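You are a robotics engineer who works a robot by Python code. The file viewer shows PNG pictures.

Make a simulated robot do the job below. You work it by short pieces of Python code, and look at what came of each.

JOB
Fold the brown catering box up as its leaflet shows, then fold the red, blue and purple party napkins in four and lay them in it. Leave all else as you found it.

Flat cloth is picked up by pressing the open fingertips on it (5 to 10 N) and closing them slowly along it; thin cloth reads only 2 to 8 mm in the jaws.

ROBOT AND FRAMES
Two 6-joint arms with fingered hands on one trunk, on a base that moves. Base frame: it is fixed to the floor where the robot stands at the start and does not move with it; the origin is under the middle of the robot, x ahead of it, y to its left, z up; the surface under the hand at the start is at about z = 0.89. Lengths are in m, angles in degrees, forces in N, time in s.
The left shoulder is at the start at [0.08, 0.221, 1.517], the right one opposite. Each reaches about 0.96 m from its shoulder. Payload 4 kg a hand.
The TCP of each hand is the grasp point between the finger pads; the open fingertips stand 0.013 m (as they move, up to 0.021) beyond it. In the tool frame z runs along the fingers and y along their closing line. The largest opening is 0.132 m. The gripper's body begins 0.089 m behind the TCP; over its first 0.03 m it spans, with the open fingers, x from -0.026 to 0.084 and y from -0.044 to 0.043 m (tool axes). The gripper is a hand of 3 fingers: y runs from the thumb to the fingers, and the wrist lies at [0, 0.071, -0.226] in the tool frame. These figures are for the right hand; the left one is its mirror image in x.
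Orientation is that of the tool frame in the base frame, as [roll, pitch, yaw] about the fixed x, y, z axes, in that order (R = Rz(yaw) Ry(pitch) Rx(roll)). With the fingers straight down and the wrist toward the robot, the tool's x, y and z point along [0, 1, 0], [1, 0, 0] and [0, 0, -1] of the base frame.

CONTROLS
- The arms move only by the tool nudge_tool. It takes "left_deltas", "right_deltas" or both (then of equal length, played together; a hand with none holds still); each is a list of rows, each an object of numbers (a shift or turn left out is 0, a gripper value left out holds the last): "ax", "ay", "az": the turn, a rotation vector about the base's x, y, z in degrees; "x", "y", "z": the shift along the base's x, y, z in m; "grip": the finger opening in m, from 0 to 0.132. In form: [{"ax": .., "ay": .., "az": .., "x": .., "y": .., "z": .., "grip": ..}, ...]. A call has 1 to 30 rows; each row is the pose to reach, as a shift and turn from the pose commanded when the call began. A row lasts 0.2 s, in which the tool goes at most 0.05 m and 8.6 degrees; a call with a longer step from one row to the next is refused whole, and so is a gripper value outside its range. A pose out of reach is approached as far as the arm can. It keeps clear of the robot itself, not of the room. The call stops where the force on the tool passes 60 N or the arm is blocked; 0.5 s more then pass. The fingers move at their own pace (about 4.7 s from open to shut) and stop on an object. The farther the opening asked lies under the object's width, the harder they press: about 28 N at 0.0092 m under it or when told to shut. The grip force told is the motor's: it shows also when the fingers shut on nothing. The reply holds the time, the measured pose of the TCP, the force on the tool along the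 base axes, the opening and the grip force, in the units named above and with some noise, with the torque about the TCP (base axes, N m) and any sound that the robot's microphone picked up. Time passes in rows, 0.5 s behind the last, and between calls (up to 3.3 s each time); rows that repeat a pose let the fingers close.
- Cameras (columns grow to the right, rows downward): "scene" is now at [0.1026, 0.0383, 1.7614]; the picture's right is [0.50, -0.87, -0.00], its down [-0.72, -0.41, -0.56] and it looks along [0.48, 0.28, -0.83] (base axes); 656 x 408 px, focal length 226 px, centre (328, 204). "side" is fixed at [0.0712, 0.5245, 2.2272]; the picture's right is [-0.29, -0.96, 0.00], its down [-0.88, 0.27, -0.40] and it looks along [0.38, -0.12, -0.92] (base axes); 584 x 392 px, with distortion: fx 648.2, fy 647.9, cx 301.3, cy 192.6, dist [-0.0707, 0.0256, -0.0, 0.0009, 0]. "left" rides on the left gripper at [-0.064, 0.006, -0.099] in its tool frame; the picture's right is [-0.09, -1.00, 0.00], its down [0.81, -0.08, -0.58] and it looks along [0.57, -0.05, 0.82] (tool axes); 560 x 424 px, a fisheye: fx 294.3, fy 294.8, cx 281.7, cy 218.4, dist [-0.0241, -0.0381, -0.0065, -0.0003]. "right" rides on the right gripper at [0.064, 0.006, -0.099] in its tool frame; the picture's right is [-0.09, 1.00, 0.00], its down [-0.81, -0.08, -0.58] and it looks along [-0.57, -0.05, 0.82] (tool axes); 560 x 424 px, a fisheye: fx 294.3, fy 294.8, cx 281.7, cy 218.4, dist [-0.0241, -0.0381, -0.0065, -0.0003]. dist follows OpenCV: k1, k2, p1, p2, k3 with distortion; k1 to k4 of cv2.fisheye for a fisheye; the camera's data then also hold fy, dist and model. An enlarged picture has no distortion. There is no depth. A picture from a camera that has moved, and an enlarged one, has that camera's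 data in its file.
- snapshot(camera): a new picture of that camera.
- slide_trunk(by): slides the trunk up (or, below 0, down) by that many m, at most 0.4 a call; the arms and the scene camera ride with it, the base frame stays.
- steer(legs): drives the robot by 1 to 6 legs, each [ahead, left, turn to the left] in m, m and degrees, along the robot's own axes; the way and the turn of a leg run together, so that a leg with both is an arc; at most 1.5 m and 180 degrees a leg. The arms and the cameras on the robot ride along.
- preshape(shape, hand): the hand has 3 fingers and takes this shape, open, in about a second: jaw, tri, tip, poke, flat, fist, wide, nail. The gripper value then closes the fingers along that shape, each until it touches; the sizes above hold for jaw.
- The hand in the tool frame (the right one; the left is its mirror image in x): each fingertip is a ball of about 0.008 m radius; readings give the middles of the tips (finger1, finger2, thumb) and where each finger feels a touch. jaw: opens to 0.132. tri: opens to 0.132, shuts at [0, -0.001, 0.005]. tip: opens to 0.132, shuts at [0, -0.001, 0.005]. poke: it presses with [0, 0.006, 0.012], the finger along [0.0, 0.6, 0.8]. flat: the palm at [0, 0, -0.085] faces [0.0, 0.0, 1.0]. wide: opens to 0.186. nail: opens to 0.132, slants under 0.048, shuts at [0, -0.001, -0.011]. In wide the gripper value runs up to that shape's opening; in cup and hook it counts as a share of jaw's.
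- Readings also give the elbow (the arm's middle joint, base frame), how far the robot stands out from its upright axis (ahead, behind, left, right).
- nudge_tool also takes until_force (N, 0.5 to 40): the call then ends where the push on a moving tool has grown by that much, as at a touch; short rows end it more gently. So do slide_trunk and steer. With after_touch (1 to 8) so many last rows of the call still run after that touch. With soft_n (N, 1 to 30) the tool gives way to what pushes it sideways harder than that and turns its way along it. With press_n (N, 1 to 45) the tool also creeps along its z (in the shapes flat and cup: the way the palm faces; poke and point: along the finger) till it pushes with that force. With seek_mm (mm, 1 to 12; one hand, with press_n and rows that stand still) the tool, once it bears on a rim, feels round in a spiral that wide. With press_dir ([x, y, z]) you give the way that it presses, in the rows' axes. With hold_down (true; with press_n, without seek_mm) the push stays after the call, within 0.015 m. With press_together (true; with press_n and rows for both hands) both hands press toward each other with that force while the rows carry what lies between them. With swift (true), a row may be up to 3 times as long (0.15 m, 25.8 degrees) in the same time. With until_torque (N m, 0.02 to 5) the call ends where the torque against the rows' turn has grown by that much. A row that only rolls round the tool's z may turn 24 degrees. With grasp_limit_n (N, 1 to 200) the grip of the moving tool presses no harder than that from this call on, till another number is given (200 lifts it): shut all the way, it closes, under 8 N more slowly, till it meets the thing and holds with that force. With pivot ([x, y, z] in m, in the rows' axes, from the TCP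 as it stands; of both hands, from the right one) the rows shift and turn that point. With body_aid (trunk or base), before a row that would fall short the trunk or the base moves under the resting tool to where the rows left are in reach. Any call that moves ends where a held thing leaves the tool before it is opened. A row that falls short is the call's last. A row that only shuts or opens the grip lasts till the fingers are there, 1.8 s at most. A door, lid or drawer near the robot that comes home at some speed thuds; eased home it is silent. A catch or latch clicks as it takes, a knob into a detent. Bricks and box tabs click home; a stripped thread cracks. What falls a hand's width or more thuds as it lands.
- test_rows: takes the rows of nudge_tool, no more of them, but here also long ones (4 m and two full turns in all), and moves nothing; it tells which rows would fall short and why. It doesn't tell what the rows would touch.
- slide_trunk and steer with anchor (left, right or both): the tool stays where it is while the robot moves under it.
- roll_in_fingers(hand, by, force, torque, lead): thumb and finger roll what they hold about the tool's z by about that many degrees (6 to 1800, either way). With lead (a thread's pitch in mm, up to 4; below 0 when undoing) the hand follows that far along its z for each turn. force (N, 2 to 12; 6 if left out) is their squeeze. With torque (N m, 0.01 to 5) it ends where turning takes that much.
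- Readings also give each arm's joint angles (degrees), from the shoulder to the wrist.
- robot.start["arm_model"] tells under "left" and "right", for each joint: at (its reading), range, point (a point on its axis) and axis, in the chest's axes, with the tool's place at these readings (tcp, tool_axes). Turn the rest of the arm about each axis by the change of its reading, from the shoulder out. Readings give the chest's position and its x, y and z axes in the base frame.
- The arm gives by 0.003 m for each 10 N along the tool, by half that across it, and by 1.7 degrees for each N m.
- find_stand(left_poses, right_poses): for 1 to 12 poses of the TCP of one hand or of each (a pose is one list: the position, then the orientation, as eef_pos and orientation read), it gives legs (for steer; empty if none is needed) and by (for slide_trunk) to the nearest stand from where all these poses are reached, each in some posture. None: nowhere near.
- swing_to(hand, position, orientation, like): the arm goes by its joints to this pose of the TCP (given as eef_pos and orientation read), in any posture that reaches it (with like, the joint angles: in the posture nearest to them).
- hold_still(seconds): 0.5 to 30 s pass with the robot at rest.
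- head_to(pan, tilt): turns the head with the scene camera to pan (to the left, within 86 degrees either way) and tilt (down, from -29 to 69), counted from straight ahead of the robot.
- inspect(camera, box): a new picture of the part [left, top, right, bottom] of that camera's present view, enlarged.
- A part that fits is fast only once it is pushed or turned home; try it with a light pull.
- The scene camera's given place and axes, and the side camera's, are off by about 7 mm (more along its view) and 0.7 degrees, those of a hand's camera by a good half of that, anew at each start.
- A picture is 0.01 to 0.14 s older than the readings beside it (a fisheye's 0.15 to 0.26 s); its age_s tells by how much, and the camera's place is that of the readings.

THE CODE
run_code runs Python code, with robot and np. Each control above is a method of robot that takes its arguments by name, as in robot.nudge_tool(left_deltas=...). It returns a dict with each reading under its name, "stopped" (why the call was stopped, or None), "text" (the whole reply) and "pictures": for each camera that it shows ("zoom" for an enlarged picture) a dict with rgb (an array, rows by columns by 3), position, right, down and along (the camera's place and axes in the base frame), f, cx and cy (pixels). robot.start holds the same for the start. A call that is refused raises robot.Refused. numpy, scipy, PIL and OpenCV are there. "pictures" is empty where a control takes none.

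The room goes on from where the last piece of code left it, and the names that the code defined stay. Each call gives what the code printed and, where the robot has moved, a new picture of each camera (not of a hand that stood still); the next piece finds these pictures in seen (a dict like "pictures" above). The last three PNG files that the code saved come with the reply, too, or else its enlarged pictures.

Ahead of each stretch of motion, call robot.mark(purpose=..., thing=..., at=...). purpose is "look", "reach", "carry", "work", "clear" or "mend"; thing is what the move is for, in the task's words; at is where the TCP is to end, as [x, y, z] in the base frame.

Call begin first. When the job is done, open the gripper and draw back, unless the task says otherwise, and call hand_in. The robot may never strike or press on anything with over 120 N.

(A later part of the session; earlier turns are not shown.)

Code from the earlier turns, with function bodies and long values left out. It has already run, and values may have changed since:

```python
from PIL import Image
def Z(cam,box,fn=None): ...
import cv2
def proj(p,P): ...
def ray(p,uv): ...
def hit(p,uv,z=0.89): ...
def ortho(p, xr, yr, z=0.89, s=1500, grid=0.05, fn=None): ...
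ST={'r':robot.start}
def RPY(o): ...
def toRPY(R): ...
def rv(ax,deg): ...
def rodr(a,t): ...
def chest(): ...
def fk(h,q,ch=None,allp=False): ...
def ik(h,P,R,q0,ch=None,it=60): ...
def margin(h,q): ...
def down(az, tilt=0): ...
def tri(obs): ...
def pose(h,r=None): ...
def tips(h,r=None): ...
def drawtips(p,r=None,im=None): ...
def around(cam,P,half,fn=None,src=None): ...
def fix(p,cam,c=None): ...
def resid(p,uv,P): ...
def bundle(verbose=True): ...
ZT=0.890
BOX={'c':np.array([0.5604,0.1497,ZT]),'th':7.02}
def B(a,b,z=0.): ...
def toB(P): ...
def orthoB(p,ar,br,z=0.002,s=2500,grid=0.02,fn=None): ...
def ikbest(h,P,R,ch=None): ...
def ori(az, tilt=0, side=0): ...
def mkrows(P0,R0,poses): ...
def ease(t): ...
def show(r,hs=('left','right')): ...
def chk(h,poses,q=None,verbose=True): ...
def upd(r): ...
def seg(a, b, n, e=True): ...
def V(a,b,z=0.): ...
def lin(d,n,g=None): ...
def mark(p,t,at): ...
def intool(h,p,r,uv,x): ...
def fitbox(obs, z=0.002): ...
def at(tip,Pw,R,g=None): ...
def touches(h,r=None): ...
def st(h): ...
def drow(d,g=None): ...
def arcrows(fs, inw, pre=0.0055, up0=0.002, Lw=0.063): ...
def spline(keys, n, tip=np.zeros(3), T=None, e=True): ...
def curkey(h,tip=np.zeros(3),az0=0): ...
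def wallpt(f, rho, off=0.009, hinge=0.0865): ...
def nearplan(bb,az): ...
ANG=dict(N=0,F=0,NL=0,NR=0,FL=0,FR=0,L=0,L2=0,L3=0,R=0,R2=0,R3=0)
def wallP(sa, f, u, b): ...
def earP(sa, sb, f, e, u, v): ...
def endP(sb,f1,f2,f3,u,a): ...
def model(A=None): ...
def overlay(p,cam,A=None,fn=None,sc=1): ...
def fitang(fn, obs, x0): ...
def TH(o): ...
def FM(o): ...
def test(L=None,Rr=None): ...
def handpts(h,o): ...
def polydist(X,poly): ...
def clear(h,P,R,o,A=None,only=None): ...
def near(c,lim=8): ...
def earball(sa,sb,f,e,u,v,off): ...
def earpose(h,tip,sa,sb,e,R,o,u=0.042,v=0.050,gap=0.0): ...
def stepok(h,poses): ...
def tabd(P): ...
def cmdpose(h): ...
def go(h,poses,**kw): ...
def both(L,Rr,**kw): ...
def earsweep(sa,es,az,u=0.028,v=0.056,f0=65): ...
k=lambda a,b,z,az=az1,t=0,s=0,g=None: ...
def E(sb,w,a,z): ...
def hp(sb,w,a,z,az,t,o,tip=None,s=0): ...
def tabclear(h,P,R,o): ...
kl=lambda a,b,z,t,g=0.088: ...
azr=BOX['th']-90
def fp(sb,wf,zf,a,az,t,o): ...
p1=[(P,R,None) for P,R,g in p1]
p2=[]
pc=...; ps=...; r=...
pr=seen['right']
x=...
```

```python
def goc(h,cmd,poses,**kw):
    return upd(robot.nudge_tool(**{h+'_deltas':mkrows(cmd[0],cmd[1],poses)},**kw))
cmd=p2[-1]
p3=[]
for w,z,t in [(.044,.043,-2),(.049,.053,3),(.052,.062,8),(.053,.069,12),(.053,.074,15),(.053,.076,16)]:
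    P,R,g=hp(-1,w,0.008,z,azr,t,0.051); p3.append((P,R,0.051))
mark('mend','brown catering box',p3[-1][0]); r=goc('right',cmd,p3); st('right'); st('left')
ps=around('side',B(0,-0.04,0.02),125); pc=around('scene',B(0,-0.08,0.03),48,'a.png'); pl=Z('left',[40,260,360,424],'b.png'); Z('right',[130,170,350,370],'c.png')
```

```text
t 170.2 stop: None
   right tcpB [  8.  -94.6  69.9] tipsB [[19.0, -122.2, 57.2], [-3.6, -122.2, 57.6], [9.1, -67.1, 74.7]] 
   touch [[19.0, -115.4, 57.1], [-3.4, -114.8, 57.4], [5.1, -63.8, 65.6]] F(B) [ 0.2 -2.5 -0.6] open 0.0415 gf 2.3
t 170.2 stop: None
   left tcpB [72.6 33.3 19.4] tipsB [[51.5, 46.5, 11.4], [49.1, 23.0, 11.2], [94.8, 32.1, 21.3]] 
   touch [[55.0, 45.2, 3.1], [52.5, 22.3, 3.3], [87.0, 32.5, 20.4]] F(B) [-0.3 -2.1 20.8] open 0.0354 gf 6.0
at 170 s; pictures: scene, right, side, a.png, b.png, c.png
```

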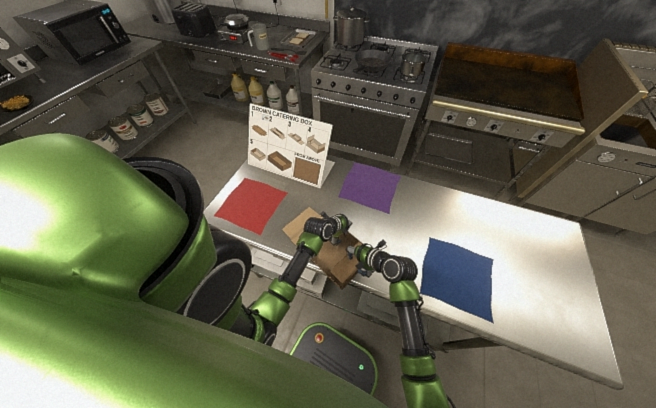

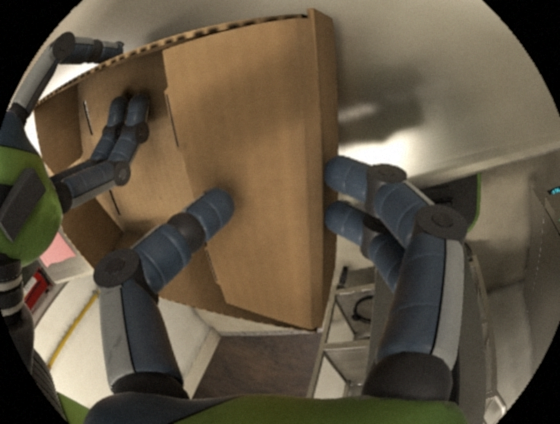

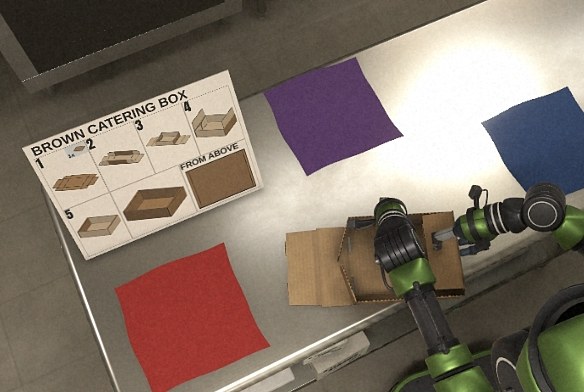

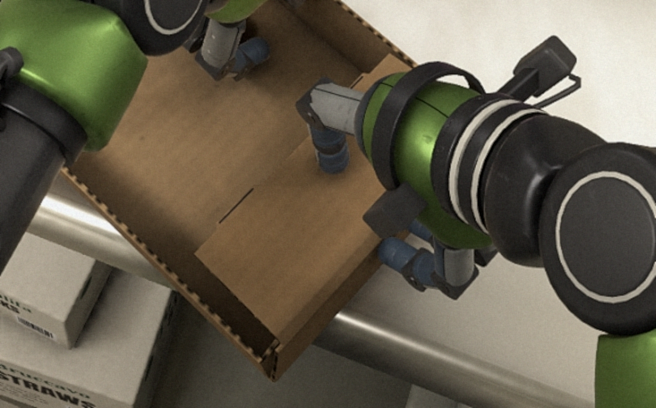

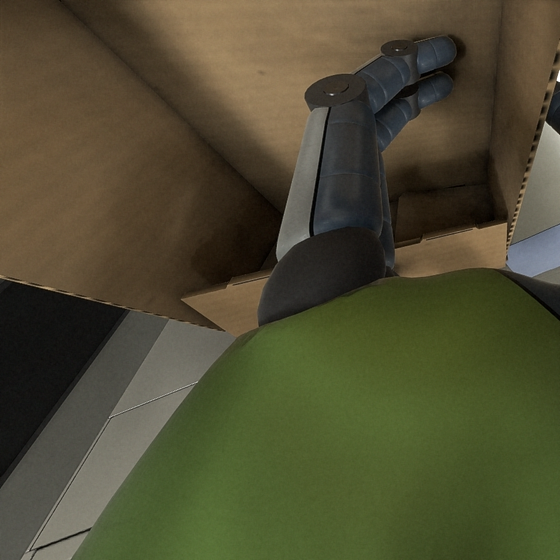

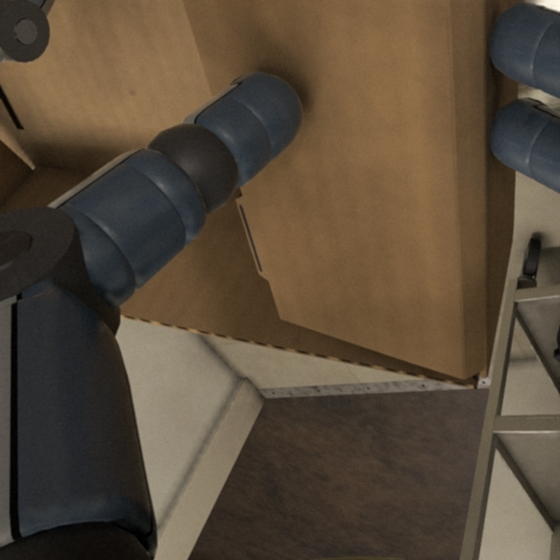

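```python
def boost(p,g=0.6): return (255*(p['rgb']/255.)**g).clip(0,255).astype(np.uint8)
x=fitang(lambda x:[wallP(-1,x[0],.063,-.111)],[(pc,'scene',(261,362))],[75]); ANG['N']=x[0]
ANG.update(R=90,R2=55,R3=38,NR=90,FR=90)
pz=around('scene',B(-0.08,-0.095,0.05),14); pz2=around('side',B(-0.08,-0.095,0.05),30); pz3=Z('left',[130,330,250,400])
a=np.hstack([boost(pz,0.7),overlay(dict(pz,rgb=boost(pz,0.7)),'scene')]); Image.fromarray(a).save('a.png')
a=np.hstack([boost(pz2,0.7),overlay(dict(pz2,rgb=boost(pz2,0.7)),'side')]); Image.fromarray(a).save('b.png')
a=np.hstack([boost(pz3,0.5),overlay(dict(pz3,rgb=boost(pz3,0.5)),'left')]); Image.fromarray(a).save('c.png')
```

```text
fit [80.7] res [0.8]
at 170 s; pictures: a.png, b.png, c.png
```

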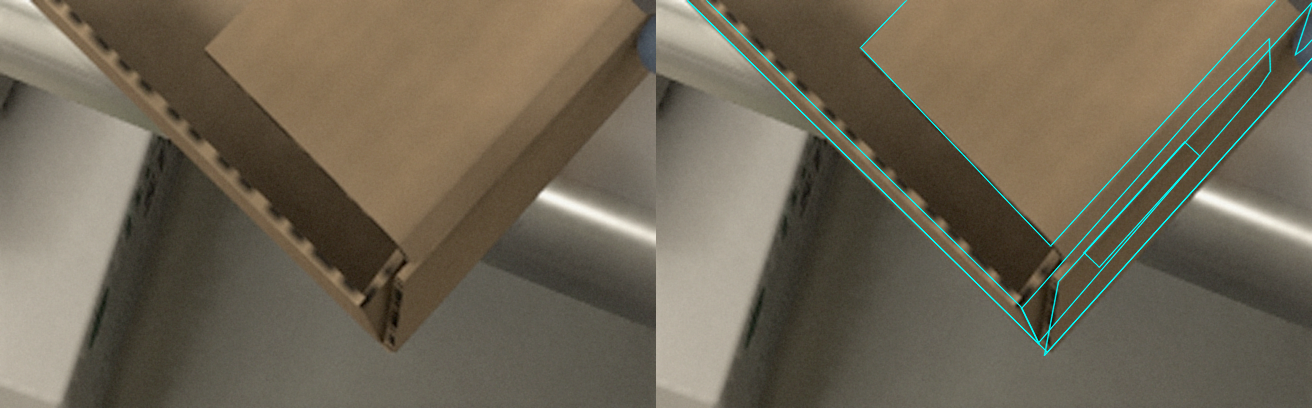

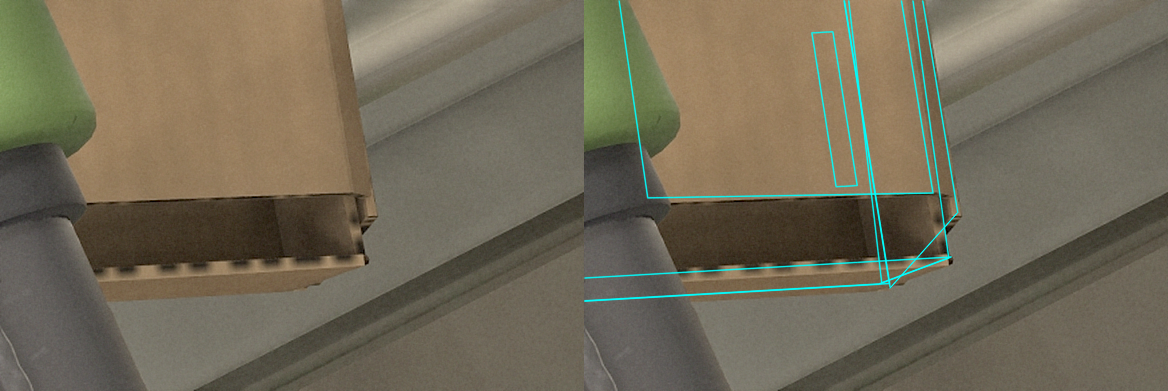

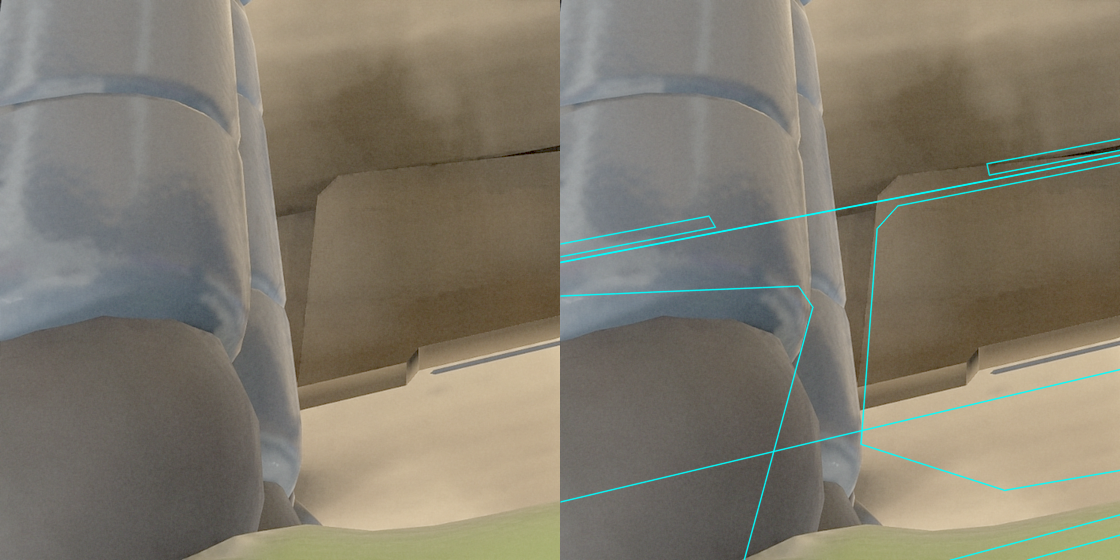

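```python
fmr=np.mean(ST['r']['right_fingertips'][:2],axis=0); print(fmr)
def fq(sb,wf,zf,a,az,t,tip,g=None):
    R=ori(az,t,0); return (E(sb,wf,a,zf)-R@tip,R,g)
p4=[fq(-1,-.0098,zf,0.008,azr,t,fmr) for zf,t in [(.056,14),(.054,11),(.051,9),(.047,8),(.043,7),(.040,6)]]
thr=np.array(ST['r']['right_fingertips'][2])
for P,R,g in p4: print((1000*toB(P+R@thr)).round(0))
mark('work','brown catering box',p4[-1][0]); r=go('right',p4,until_force=12); st('right'); st('left')
ps=around('side',B(0,-0.04,0.02),125); pc=around('scene',B(0,-0.08,0.03),48,'a.png'); pl=Z('left',[40,260,360,424],'b.png')
```

```text
[-0.0003  0.0299  0.0046]
[  9. -68.  72.]
[  9. -67.  67.]
[  9. -67.  62.]
[  9. -66.  57.]
[  9. -66.  52.]
[  9. -66.  48.]
t 171.9 stop: None
   right tcpB [  7.8 -93.7  48.2] tipsB [[19.4, -121.8, 40.4], [-4.5, -122.0, 39.5], [8.0, -64.8, 47.4]] 
   touch [[20.3, -115.4, 40.3], [-4.0, -114.9, 39.5], [8.0, -69.4, 42.1]] F(B) [ 0.5 -1.3  3. ] open 0.0423 gf 0.5
t 171.9 stop: None
   left tcpB [72.6 33.4 19.3] tipsB [[51.5, 46.6, 11.3], [49.1, 23.1, 11.1], [94.8, 32.2, 21.2]] 
   touch [[54.4, 46.4, 2.9], [52.1, 23.5, 3.1], [88.2, 32.0, 20.6]] F(B) [-0.2 -2.8 21.3] open 0.0354 gf 6.1
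at 172 s; pictures: scene, right, side, a.png, b.png
```

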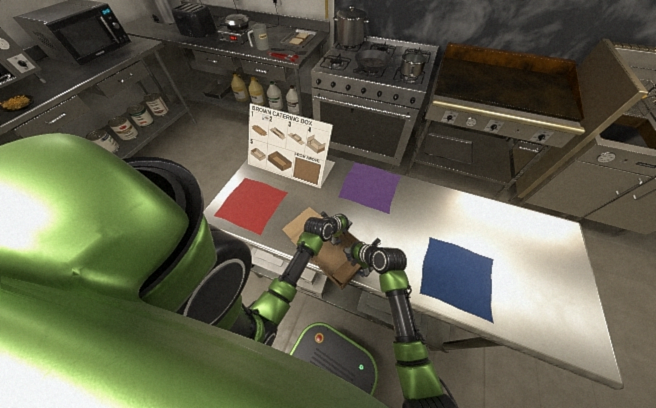

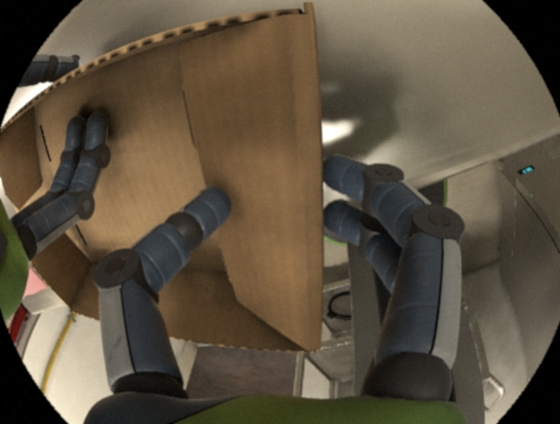

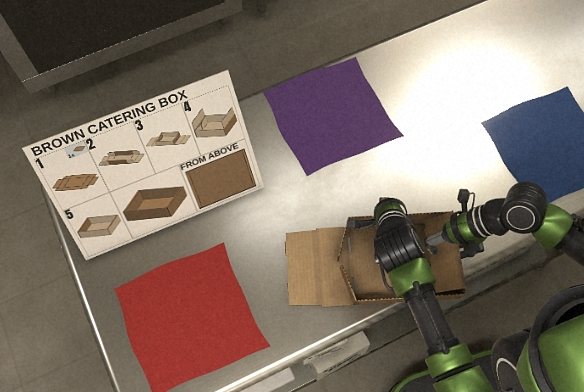

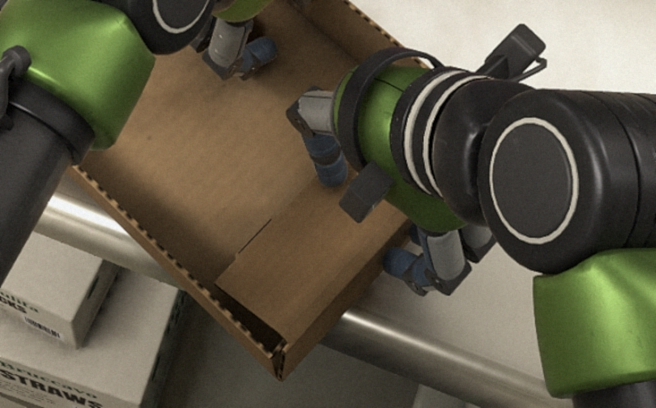

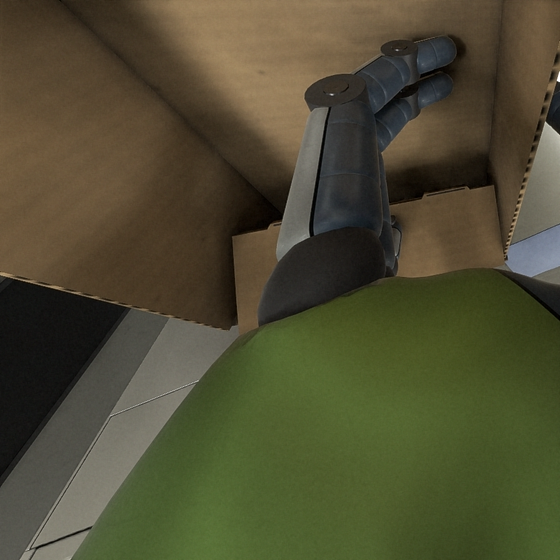

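```python
p5=[fq(-1,-.0095,zf,0.008,azr,t,fmr) for zf,t in [(.038,4),(.036,1),(.035,0)]]
p6=[]
for o in (.039,.033,.027,.021,.016,.011,.009,.009,.009):
    P,R,g=fp(-1,-.009,0.035,0.008,azr,0,o); p6.append((P,R,0.0))
mark('work','brown catering box',p6[-1][0]); r=go('right',p5+p6,grasp_limit_n=22); st('right'); st('left'); print(r['text'][-400:])
ps=around('side',B(0,-0.04,0.02),125,'c.png'); pc=around('scene',B(0,-0.08,0.03),48,'a.png'); pl=Z('left',[140,280,360,424],'b.png')
```

```text
t 174.9 stop: None
   right tcpB [   8.4 -109.5   37.5] tipsB [[20.0, -121.6, 34.9], [-3.7, -121.6, 33.0], [9.2, -96.3, 36.1]] 
   touch [[20.5, -115.6, 35.3], [-3.5, -115.4, 35.2], [9.5, -103.0, 36.0]] F(B) [ 1.6  3.  -3.6] open 0.0168 gf 21.8
t 174.9 stop: None
   left tcpB [72.6 33.4 19.3] tipsB [[51.5, 46.6, 11.3], [49.1, 23.1, 11.2], [94.8, 32.2, 21.2]] 
   touch [[54.3, 45.2, 3.6], [51.8, 23.3, 2.9], [88.5, 32.1, 21.1]] F(B) [ 0.3 -3.2 20.7] open 0.0354 gf 5.9
0.0, 99.0, 25.4, -67.2, 138.8]
right_elbow: [0.107, -0.2, 1.141]
right joints allow a turn about the tool's z of: [20.0, -80.0]
trunk travel left (down, up): [-0.769, 0.071]
robot x, y, heading: [0.0033, 0.0012, 0.2]
stands out: [0.55, 0.29, 0.3, 0.32]
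chest position: [0.0007, 0.0002, 1.5168]
chest axes: [[1.0, 0.0, -0.0004], [0.0, 1.0, -0.0001], [0.0004, 0.0001, 1.0]]
head pan, tilt: [30.0, 55.7]
at 175 s; pictures: scene, right, side, c.png, a.png, b.png
```

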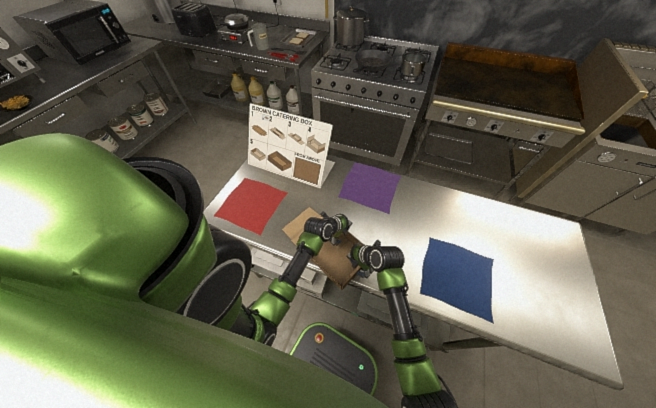

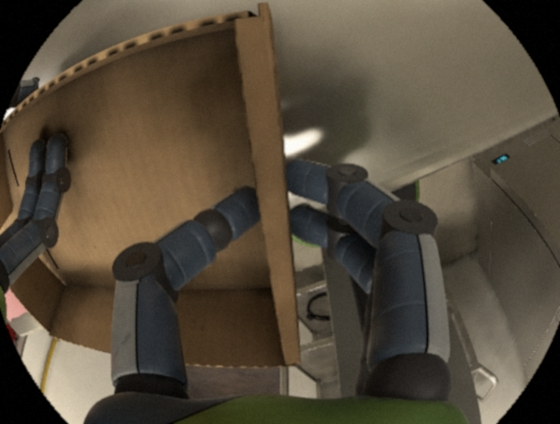

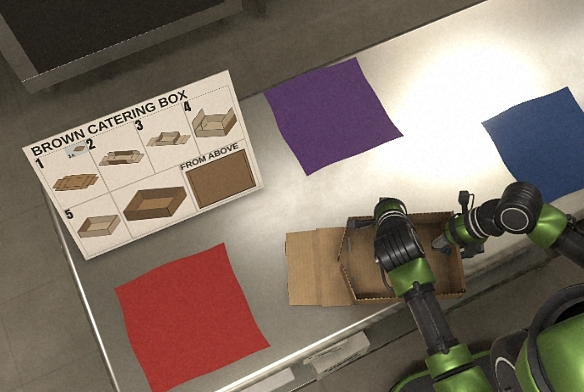

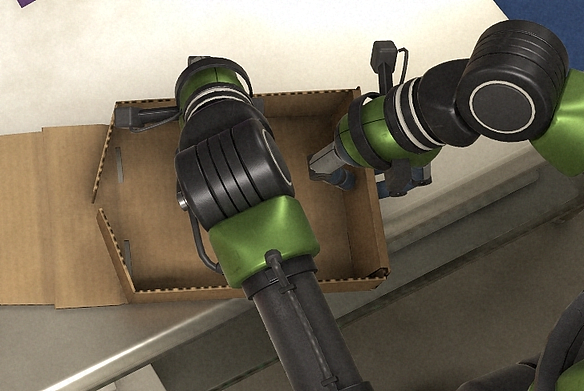

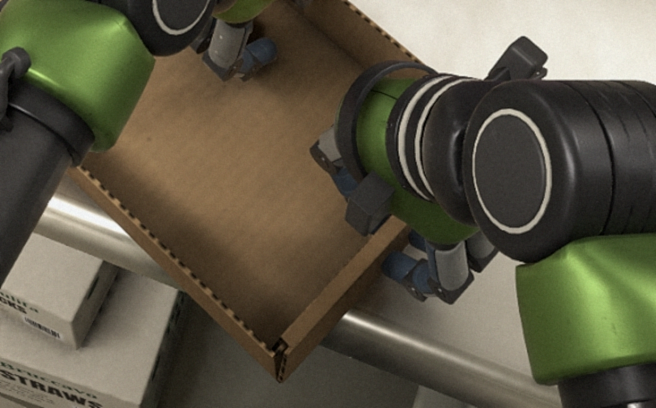

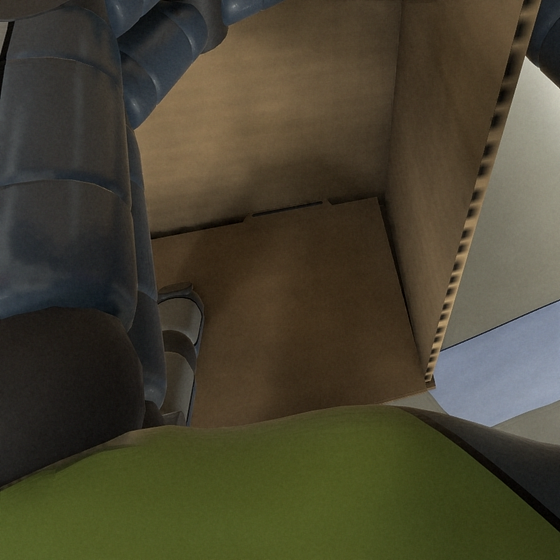

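```python
print(r['text']); 
ANG.update(R=90,R2=90,R3=90)
pz3=Z('left',[215,330,295,375]); a=np.hstack([boost(pz3,0.55),overlay(dict(pz3,rgb=boost(pz3,0.55)),'left')]); Image.fromarray(a).save('a.png')
pz2=around('side',B(-0.04,-0.105,0.02),42); Image.fromarray(cv2.resize(boost(pz2,0.65),None,fx=2,fy=2,interpolation=cv2.INTER_CUBIC)).save('b.png')
pz4=Z('right',[215,0,315,110]); pz5=Z('right',[230,270,330,380]); Image.fromarray(np.hstack([boost(pz4,0.7),boost(pz5,0.7)])).save('c.png')
```

```text
clock: 174.9
left_eef_pos: [0.4896, 0.2052, 0.9093]
left_orientation: [-167.5, -0.1, -106.7]
left_ft_force: [-0.5, -3.2, 20.7]
left_mean force: [-0.53, -3.26, 20.65]
left_still pressing with: 20
left_moment: [0.31, 0.74, 0.07]
left_opening: 0.0354
left_grasp_force: 5.9
left_shape: jaw
left_fingertips: [[-0.0121, 0.023, 0.0031], [0.0115, 0.0242, 0.003], [0.0001, -0.0221, 0.003]]
left_touch: [[-0.0109, 0.0218, 0.0112], [0.0111, 0.0233, 0.0117], [0.0005, -0.016, 0.0017]]
left_joint angles: [3.5, -12.8, 0.0, 104.4, 23.6, -43.3, 149.8]
left_elbow: [0.034, 0.218, 1.143]
right_eef_pos: [0.3931, 0.0817, 0.9275]
right_orientation: [179.8, 0.2, -13.8]
right_ft_force: [2.3, 2.5, -3.6]
right_mean force: [2.31, 2.41, -4.03]
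right_moment: [-0.03, 0.14, 0.02]
right_opening: 0.0168
right_grasp_force: 21.8
right_shape: jaw
right_fingertips: [[0.0116, 0.0121, 0.0026], [-0.012, 0.0121, 0.0046], [0.0008, -0.0132, 0.0014]]
right_touch: [[0.0121, 0.0061, 0.0022], [-0.0119, 0.0059, 0.0024], [0.0011, -0.0065, 0.0015]]
right_joint angles: [-38.3, -0.6, 0.0, 99.0, 25.4, -67.2, 138.8]
right_elbow: [0.107, -0.2, 1.141]
right joints allow a turn about the tool's z of: [20.0, -80.0]
trunk travel left (down, up): [-0.769, 0.071]
robot x, y, heading: [0.0033, 0.0012, 0.2]
stands out: [0.55, 0.29, 0.3, 0.32]
chest position: [0.0007, 0.0002, 1.5168]
chest axes: [[1.0, 0.0, -0.0004], [0.0, 1.0, -0.0001], [0.0004, 0.0001, 1.0]]
head pan, tilt: [30.0, 55.7]
at 175 s; pictures: a.png, b.png, c.png
```

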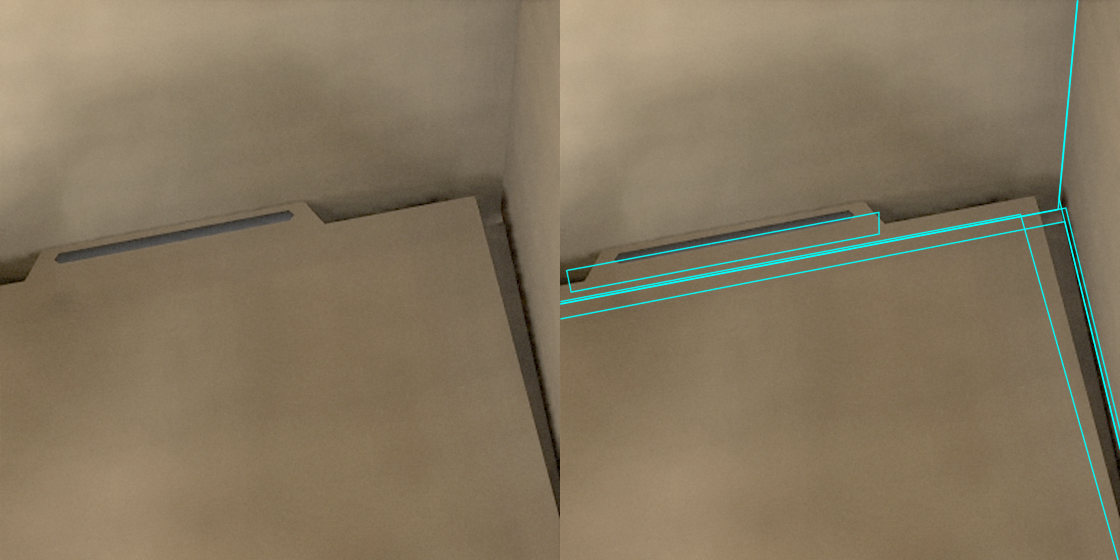

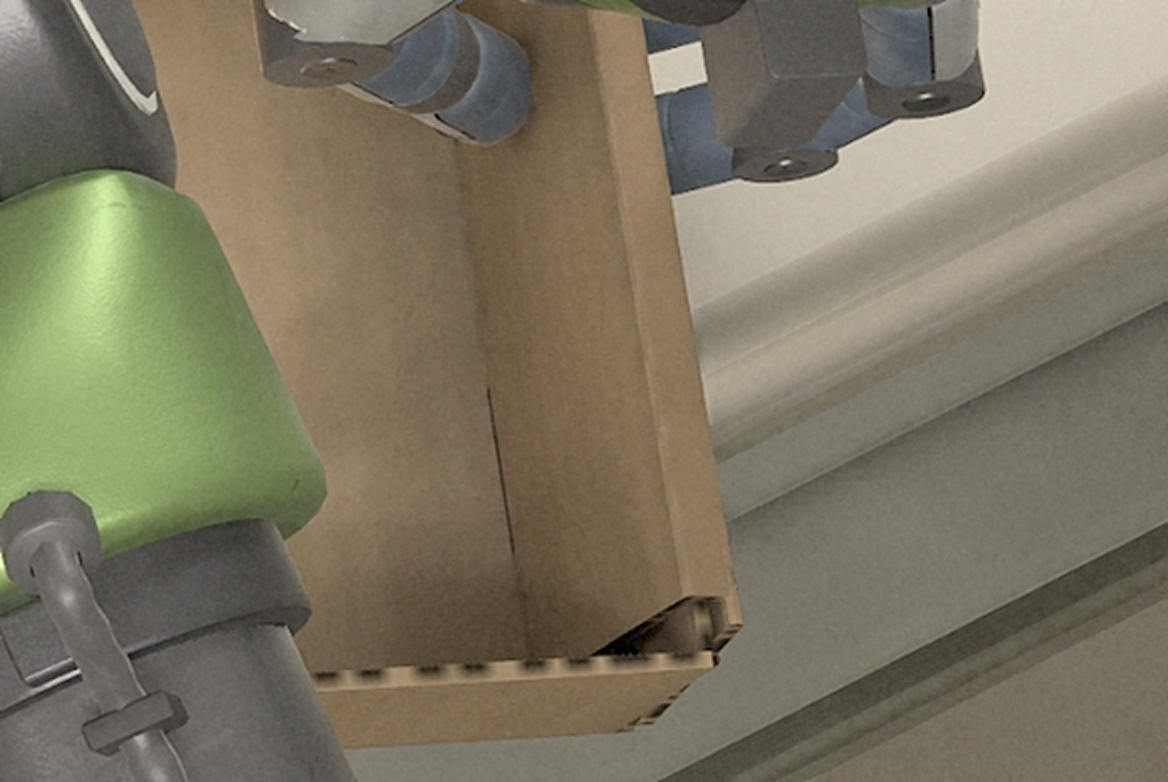

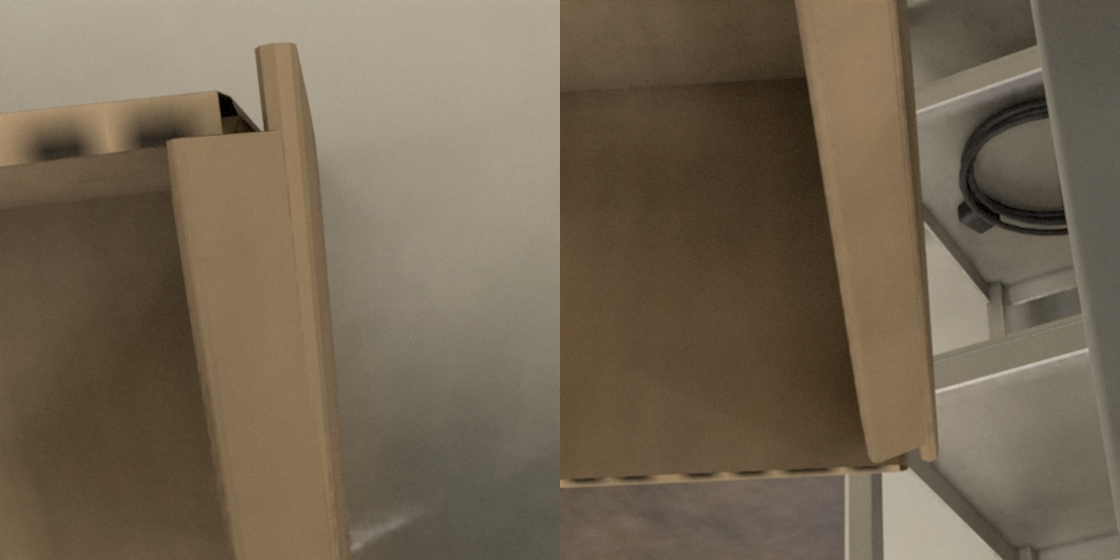

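```python
cmd=p6[-1]
p7=[]
for wc,zc,t,g in [(.004,.038,0,.022),(.005,.036,-2,.022),(.005,.029,-5,.022),(.005,.023,-8,.022),(.005,.0215,-9,.022),(.004,.0215,-9,0.),(.003,.0215,-9,0.),(.003,.0215,-9,0.),(.003,.0215,-9,0.)]:
    p7.append((E(-1,wc,0.008,zc),ori(azr,t,0),g))
mark('work','brown catering box',p7[-1][0]); r=goc('right',cmd,p7,grasp_limit_n=200); st('right'); st('left'); print([k for k in r if k not in robot.start])
pz3=Z('left',[215,330,295,375]); a=np.hstack([boost(pz3,0.55),overlay(dict(pz3,rgb=boost(pz3,0.55)),'left')]); Image.fromarray(a).save('a.png')
pz2=around('side',B(-0.04,-0.105,0.02),42); Image.fromarray(cv2.resize(boost(pz2,0.65),None,fx=2,fy=2,interpolation=cv2.INTER_CUBIC)).save('b.png')
```

```text
t 176.9 stop: None
   right tcpB [   8.3 -110.2   21.2] tipsB [[19.6, -120.3, 19.9], [-4.1, -120.5, 19.9], [8.3, -100.0, 19.8]] 
   touch [[20.2, -115.3, 20.0], [-4.2, -115.3, 20.0], [8.9, -106.2, 19.3]] F(B) [-0.2 -1.   3.1] open 0.0165 gf 27.9
t 176.9 stop: None
   left tcpB [72.5 33.5 19.3] tipsB [[51.3, 46.7, 11.3], [49.0, 23.2, 11.1], [94.7, 32.3, 21.2]] 
   touch [[54.9, 45.1, 2.8], [52.4, 22.4, 2.6], [88.6, 33.2, 20.4]] F(B) [ 1.3 -1.8 19.6] open 0.0354 gf 6.2
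['left_mean force', 'left_still pressing with', 'left_touch', 'right_mean force', 'right_touch', "right joints allow a turn about the tool's z of"]
at 177 s; pictures: scene, right, side, a.png, b.png
```

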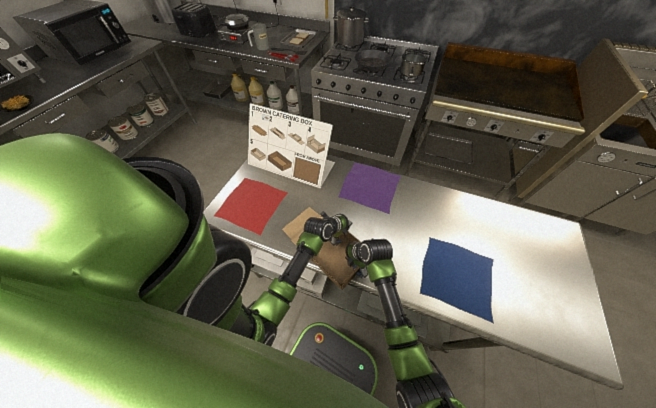

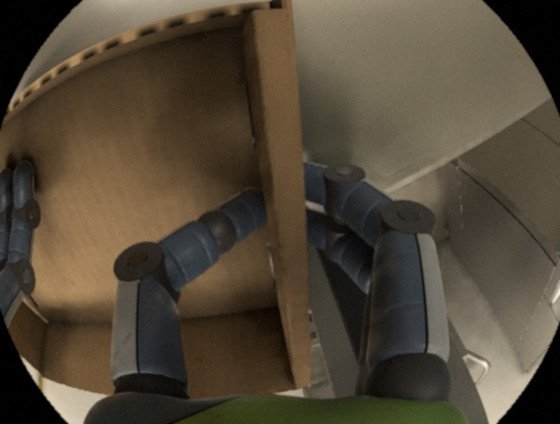

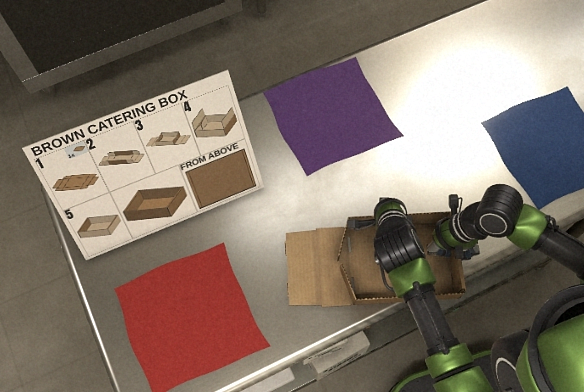

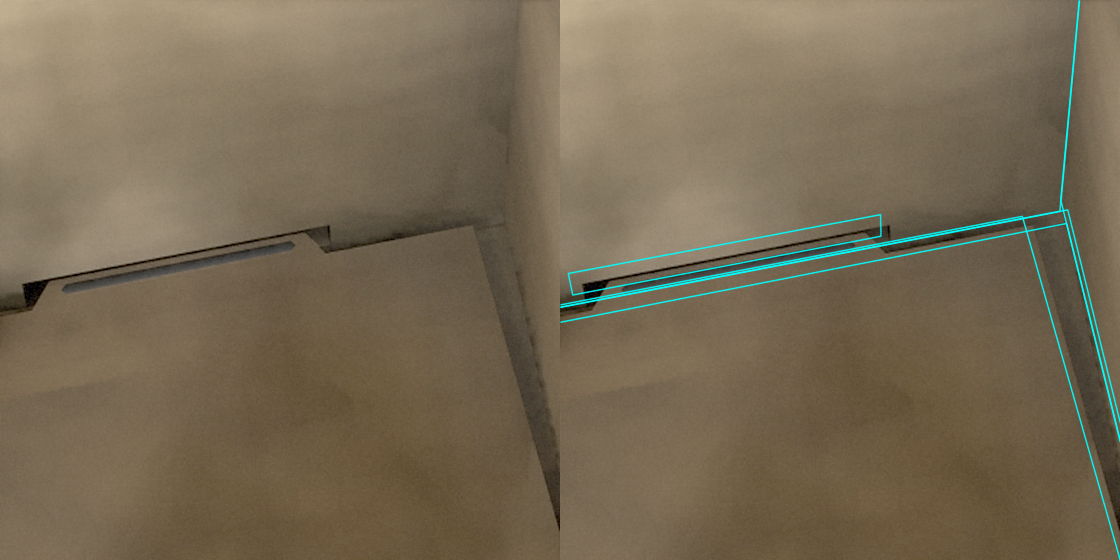

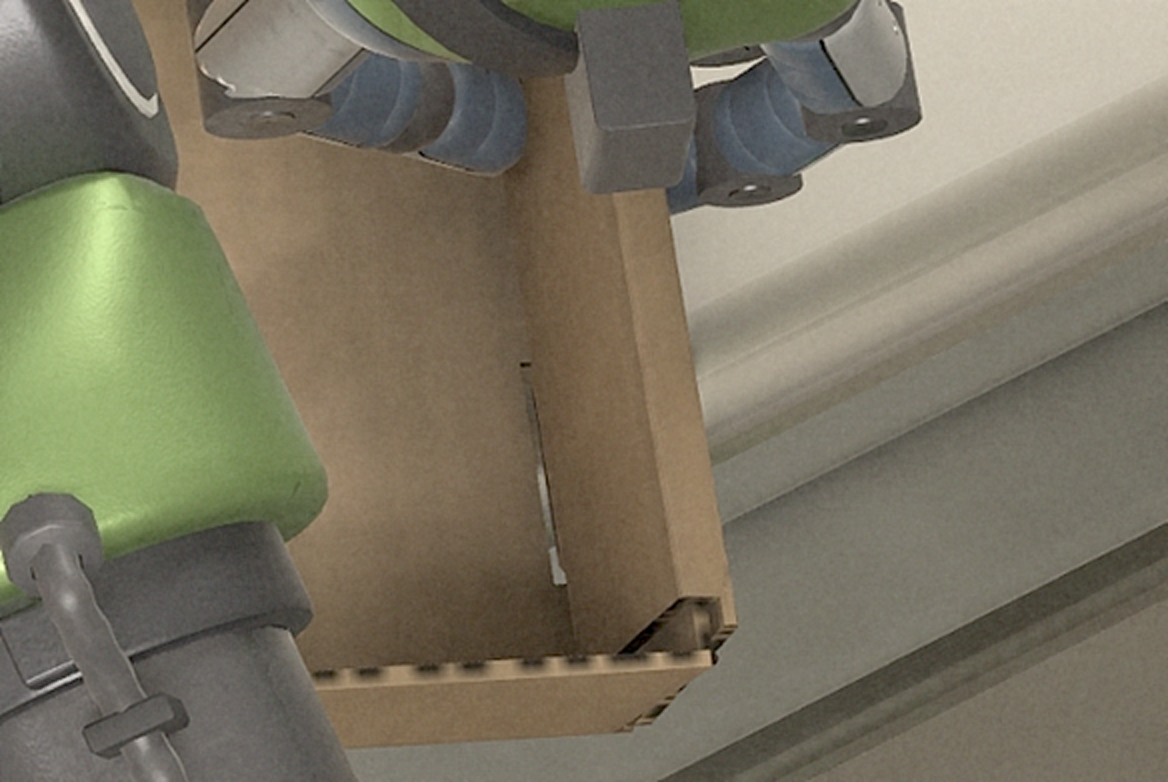

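```python
mark('work','brown catering box',pose('right')[0]-[0,0,0.004])
r=upd(robot.nudge_tool(right_deltas=[dict(x=0.0)]*6,press_n=22,press_dir=[0,0,-1])); st('right'); st('left'); print([k for k in r if k not in robot.start])
pz3=Z('left',[215,330,295,375]); a=np.hstack([boost(pz3,0.55),overlay(dict(pz3,rgb=boost(pz3,0.55)),'left')]); Image.fromarray(a).save('a.png')
pz2=around('side',B(-0.04,-0.105,0.02),42); Image.fromarray(cv2.resize(boost(pz2,0.65),None,fx=2,fy=2,interpolation=cv2.INTER_CUBIC)).save('b.png')
```

```text
t 178.3 stop: None
   right tcpB [   8.4 -108.9   19.1] tipsB [[20.1, -120.1, 18.9], [-4.1, -120.3, 18.2], [8.8, -101.3, 18.8]] 
   touch [[20.8, -114.5, 18.3], [-4.0, -115.4, 18.0], [8.6, -105.9, 18.0]] F(B) [-0.3 -3.3 20. ] open 0.0177 gf 27.9
t 178.3 stop: None
   left tcpB [72.5 33.4 19.3] tipsB [[51.4, 46.6, 11.2], [49.0, 23.1, 11.0], [94.7, 32.1, 21.2]] 
   touch [[55.2, 44.9, 2.3], [52.3, 23.1, 2.9], [88.5, 32.8, 20.2]] F(B) [-0.  -0.3 20.3] open 0.0354 gf 5.7
['left_mean force', 'left_still pressing with', 'left_touch', 'right_mean force', 'right_touch', "right joints allow a turn about the tool's z of"]
at 178 s; pictures: scene, side, a.png, b.png
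```

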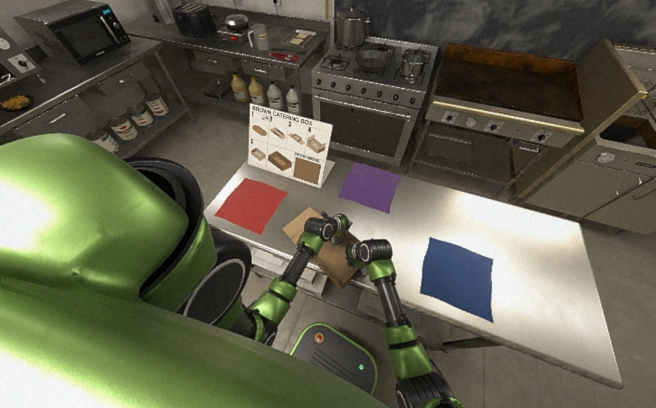

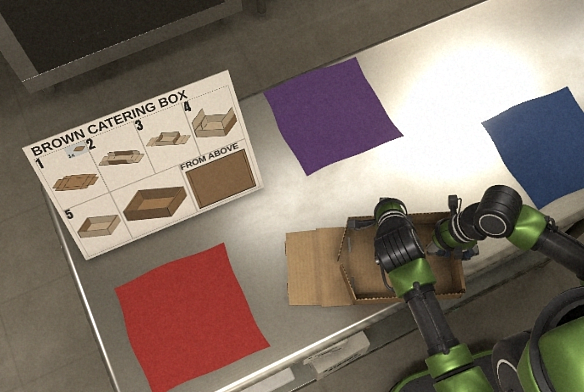

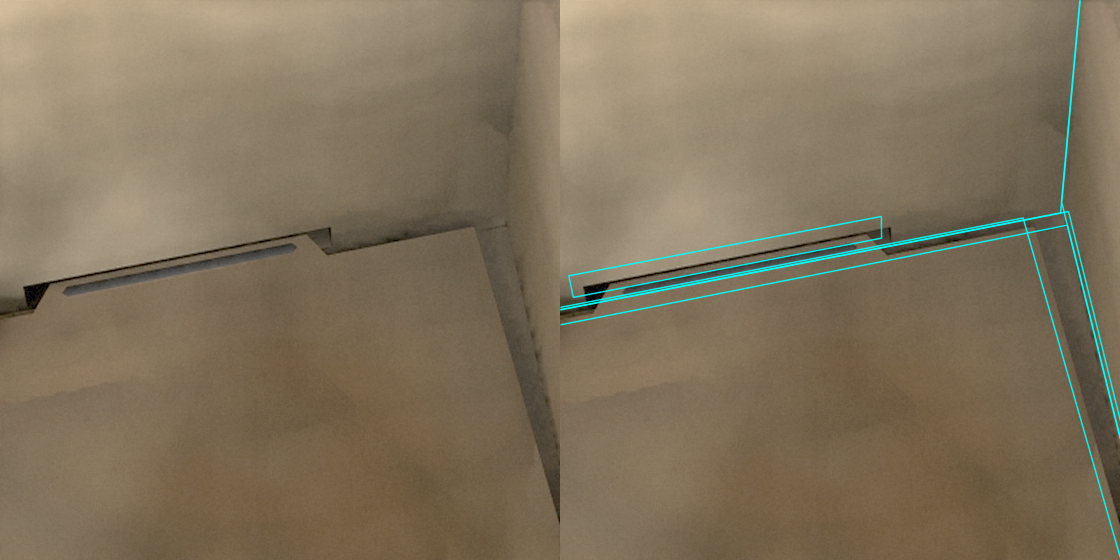

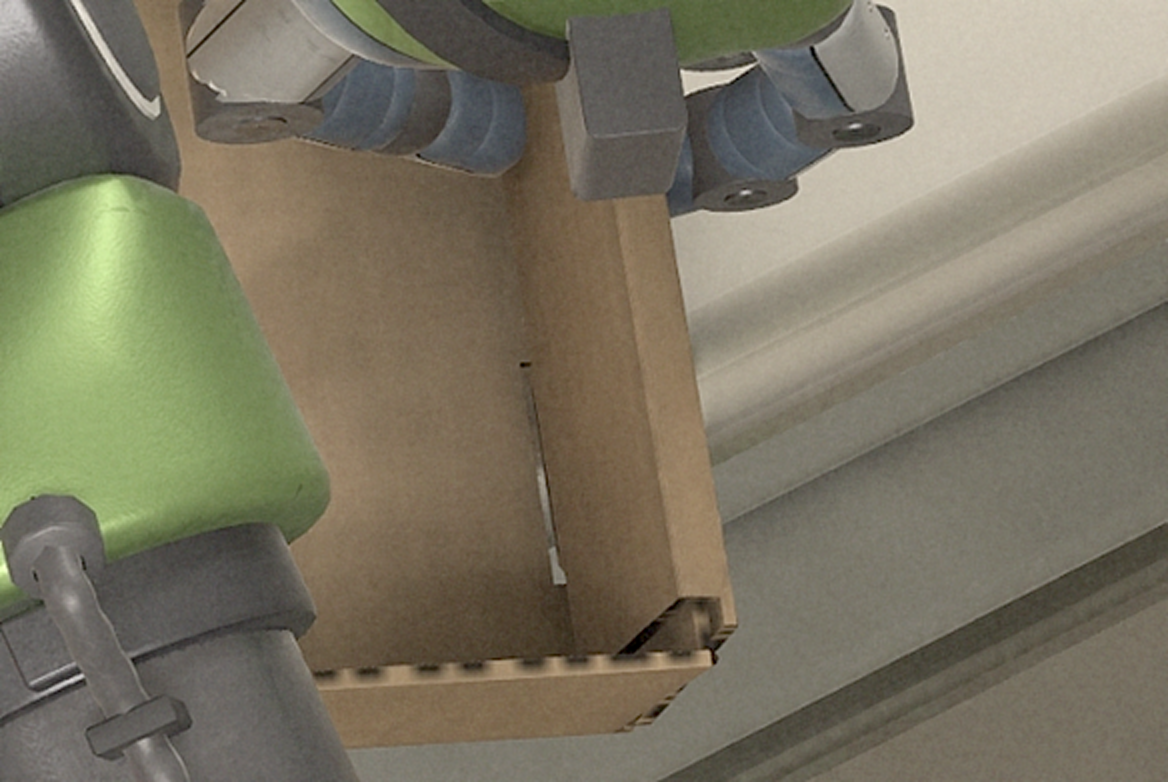

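```python
BS=dict(BOX)
for c,th in [((0.53,0.125),7),((0.53,0.125),20),((0.53,0.125),28),((0.53,0.08),20)]:
    BOX['c']=np.array([c[0],c[1],ZT]); BOX['th']=th; out=[]
    for nm,pp in [('insF',fp(1,-.15,.012,0,th+90,30,.05)),('insT',hp(1,-.13,0,.08,th+90,24,.132)),('e2a',hp(1,-.1,0,.078,th+90,24,.05)),('e2b',hp(1,.003,0,.113,th+90,24,.05)),('e2c',hp(1,.05,0,.079,th+90,28,.05)),('e2d',fp(1,-.009,.02,0,th+90,-25,.01))]:
        q,e=ik('left',pp[0],pp[1],[25,10,0,80,50,-90,90]); out.append('%s %s %s'%(nm,'ok' if e<1e-3 else 'NO',q[[0,1,5]].round(0)))
    for nm,P,R in [('Rp',E(-1,.004,.008,.02),ori(th-90,-20,0)),('Rh',B(0,-.03,.016),ori(th-90,0,0))]:
        q,e=ik('right',P,R,[-25,20,0,70,40,-80,100]); out.append('%s %s %s'%(nm,'ok' if e<1e-3 else 'NO',q[[0,3,5]].round(0)))
    print(c,th,' | '.join(out))
BOX.update(BS)
```

```text
(0.53, 0.125) 7 insF ok [  38.   24. -113.] | insT NO [  43.   28. -115.] | e2a NO [  37.   21. -115.] | e2b ok [  26.   13. -110.] | e2c ok [  21.   12. -104.] | e2d ok [ -2.  10. -92.] | Rp ok [-28.  62. -81.] | Rh ok [-28.  61. -74.]
(0.53, 0.125) 20 insF ok [  43.    8. -109.] | insT NO [  50.   12. -115.] | e2a ok [  42.    7. -111.] | e2b ok [  28.    3. -102.] | e2c ok [ 23.   2. -93.] | e2d ok [ -3.   7. -89.] | Rp ok [-27.  54. -83.] | Rh ok [-27.  54. -80.]
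(0.53, 0.125) 28 insF ok [  46.   -0. -105.] | insT ok [  54.    2. -114.] | e2a ok [  44.   -1. -107.] | e2b ok [ 28.  -4. -95.] | e2c ok [ 23.  -3. -86.] | e2d ok [ -4.   6. -87.] | Rp ok [-27.  49. -83.] | Rh ok [-27.  48. -84.]
(0.53, 0.08) 20 insF ok [  38.    4. -105.] | insT ok [  46.    6. -114.] | e2a ok [  37.    2. -107.] | e2b ok [ 22.  -0. -96.] | e2c ok [ 16.  -0. -88.] | e2d ok [ -9.   8. -88.] | Rp ok [-23.  61. -87.] | Rh ok [-23.  60. -85.]
at 178 s; pictures: none, as the robot has not moved
```

```python
k0=curkey('left',np.zeros(3),165); t0=toB(k0[0]); P,R=pose('left')
L=[(P+[0,0,z],R,0.055) for z in (0.003,0.008,0.018)]
L+=spline([(L[-1][0],)+k0[1:],(B(t0[0]+0.002,t0[1],0.075),k0[1],10,0,0.055),(B(0.05,0.06,0.11),160,10,0,0.055),(np.array([0.45,0.33,ZT+0.135]),130,20,0,0.05),(np.array([0.44,0.365,ZT+0.13]),120,26,0,0.05)],15)
for P,R,g in L[:10]: print((1000*toB(P)).round(0),near(clear('left',P,R,0.055),4))
chk('left',L)
if stepok('left',L) and test(L):
    mark('clear','brown catering box',L[-1][0]); r=go('left',L,grasp_limit_n=200); st('left'); st('right')
    pz2=around('side',B(0,-0.105,0.02),55); Image.fromarray(cv2.resize(boost(pz2,0.65),None,fx=2,fy=2,interpolation=cv2.INTER_CUBIC)).save('b.png')
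```

```text
[73. 33. 22.] {'base': (-0.4, 'f20.0'), 'table': (1.6, 'f20.0')}
[73. 33. 27.] {}
[73. 33. 37.] {}
[73. 33. 45.] {}
[74. 33. 56.] {}
[74. 33. 69.] {}
[73. 35. 82.] {}
[65. 43. 95.] {}
[ 54.  55. 107.] {}
[ 44.  69. 115.] {}
left bad [] min margin 5.8 end [  45.    4.  100.   69. -109.   97.]
left max step [0.021 7.553] 18
t 183.2 stop: None
   left tcpB [-14.3 177.  129. ] tipsB [[-24.7, 204.6, 110.2], [-42.2, 188.7, 110.1], [7.6, 154.1, 140.8]] 
   touch [] F(B) [ 2.8 -0.8  3.7] open 0.0505 gf 0.0
t 183.2 stop: None
   right tcpB [   8.6 -108.4   18.6] tipsB [[20.4, -120.6, 17.5], [-3.8, -121.2, 17.3], [9.0, -100.8, 18.3]] 
   touch [[20.2, -115.1, 17.8], [-3.3, -115.3, 17.6], [8.7, -106.3, 18.6]] F(B) [-1.4 -2.8 20.8] open 0.018 gf 28.2
at 183 s; pictures: scene, left, side, b.png
```

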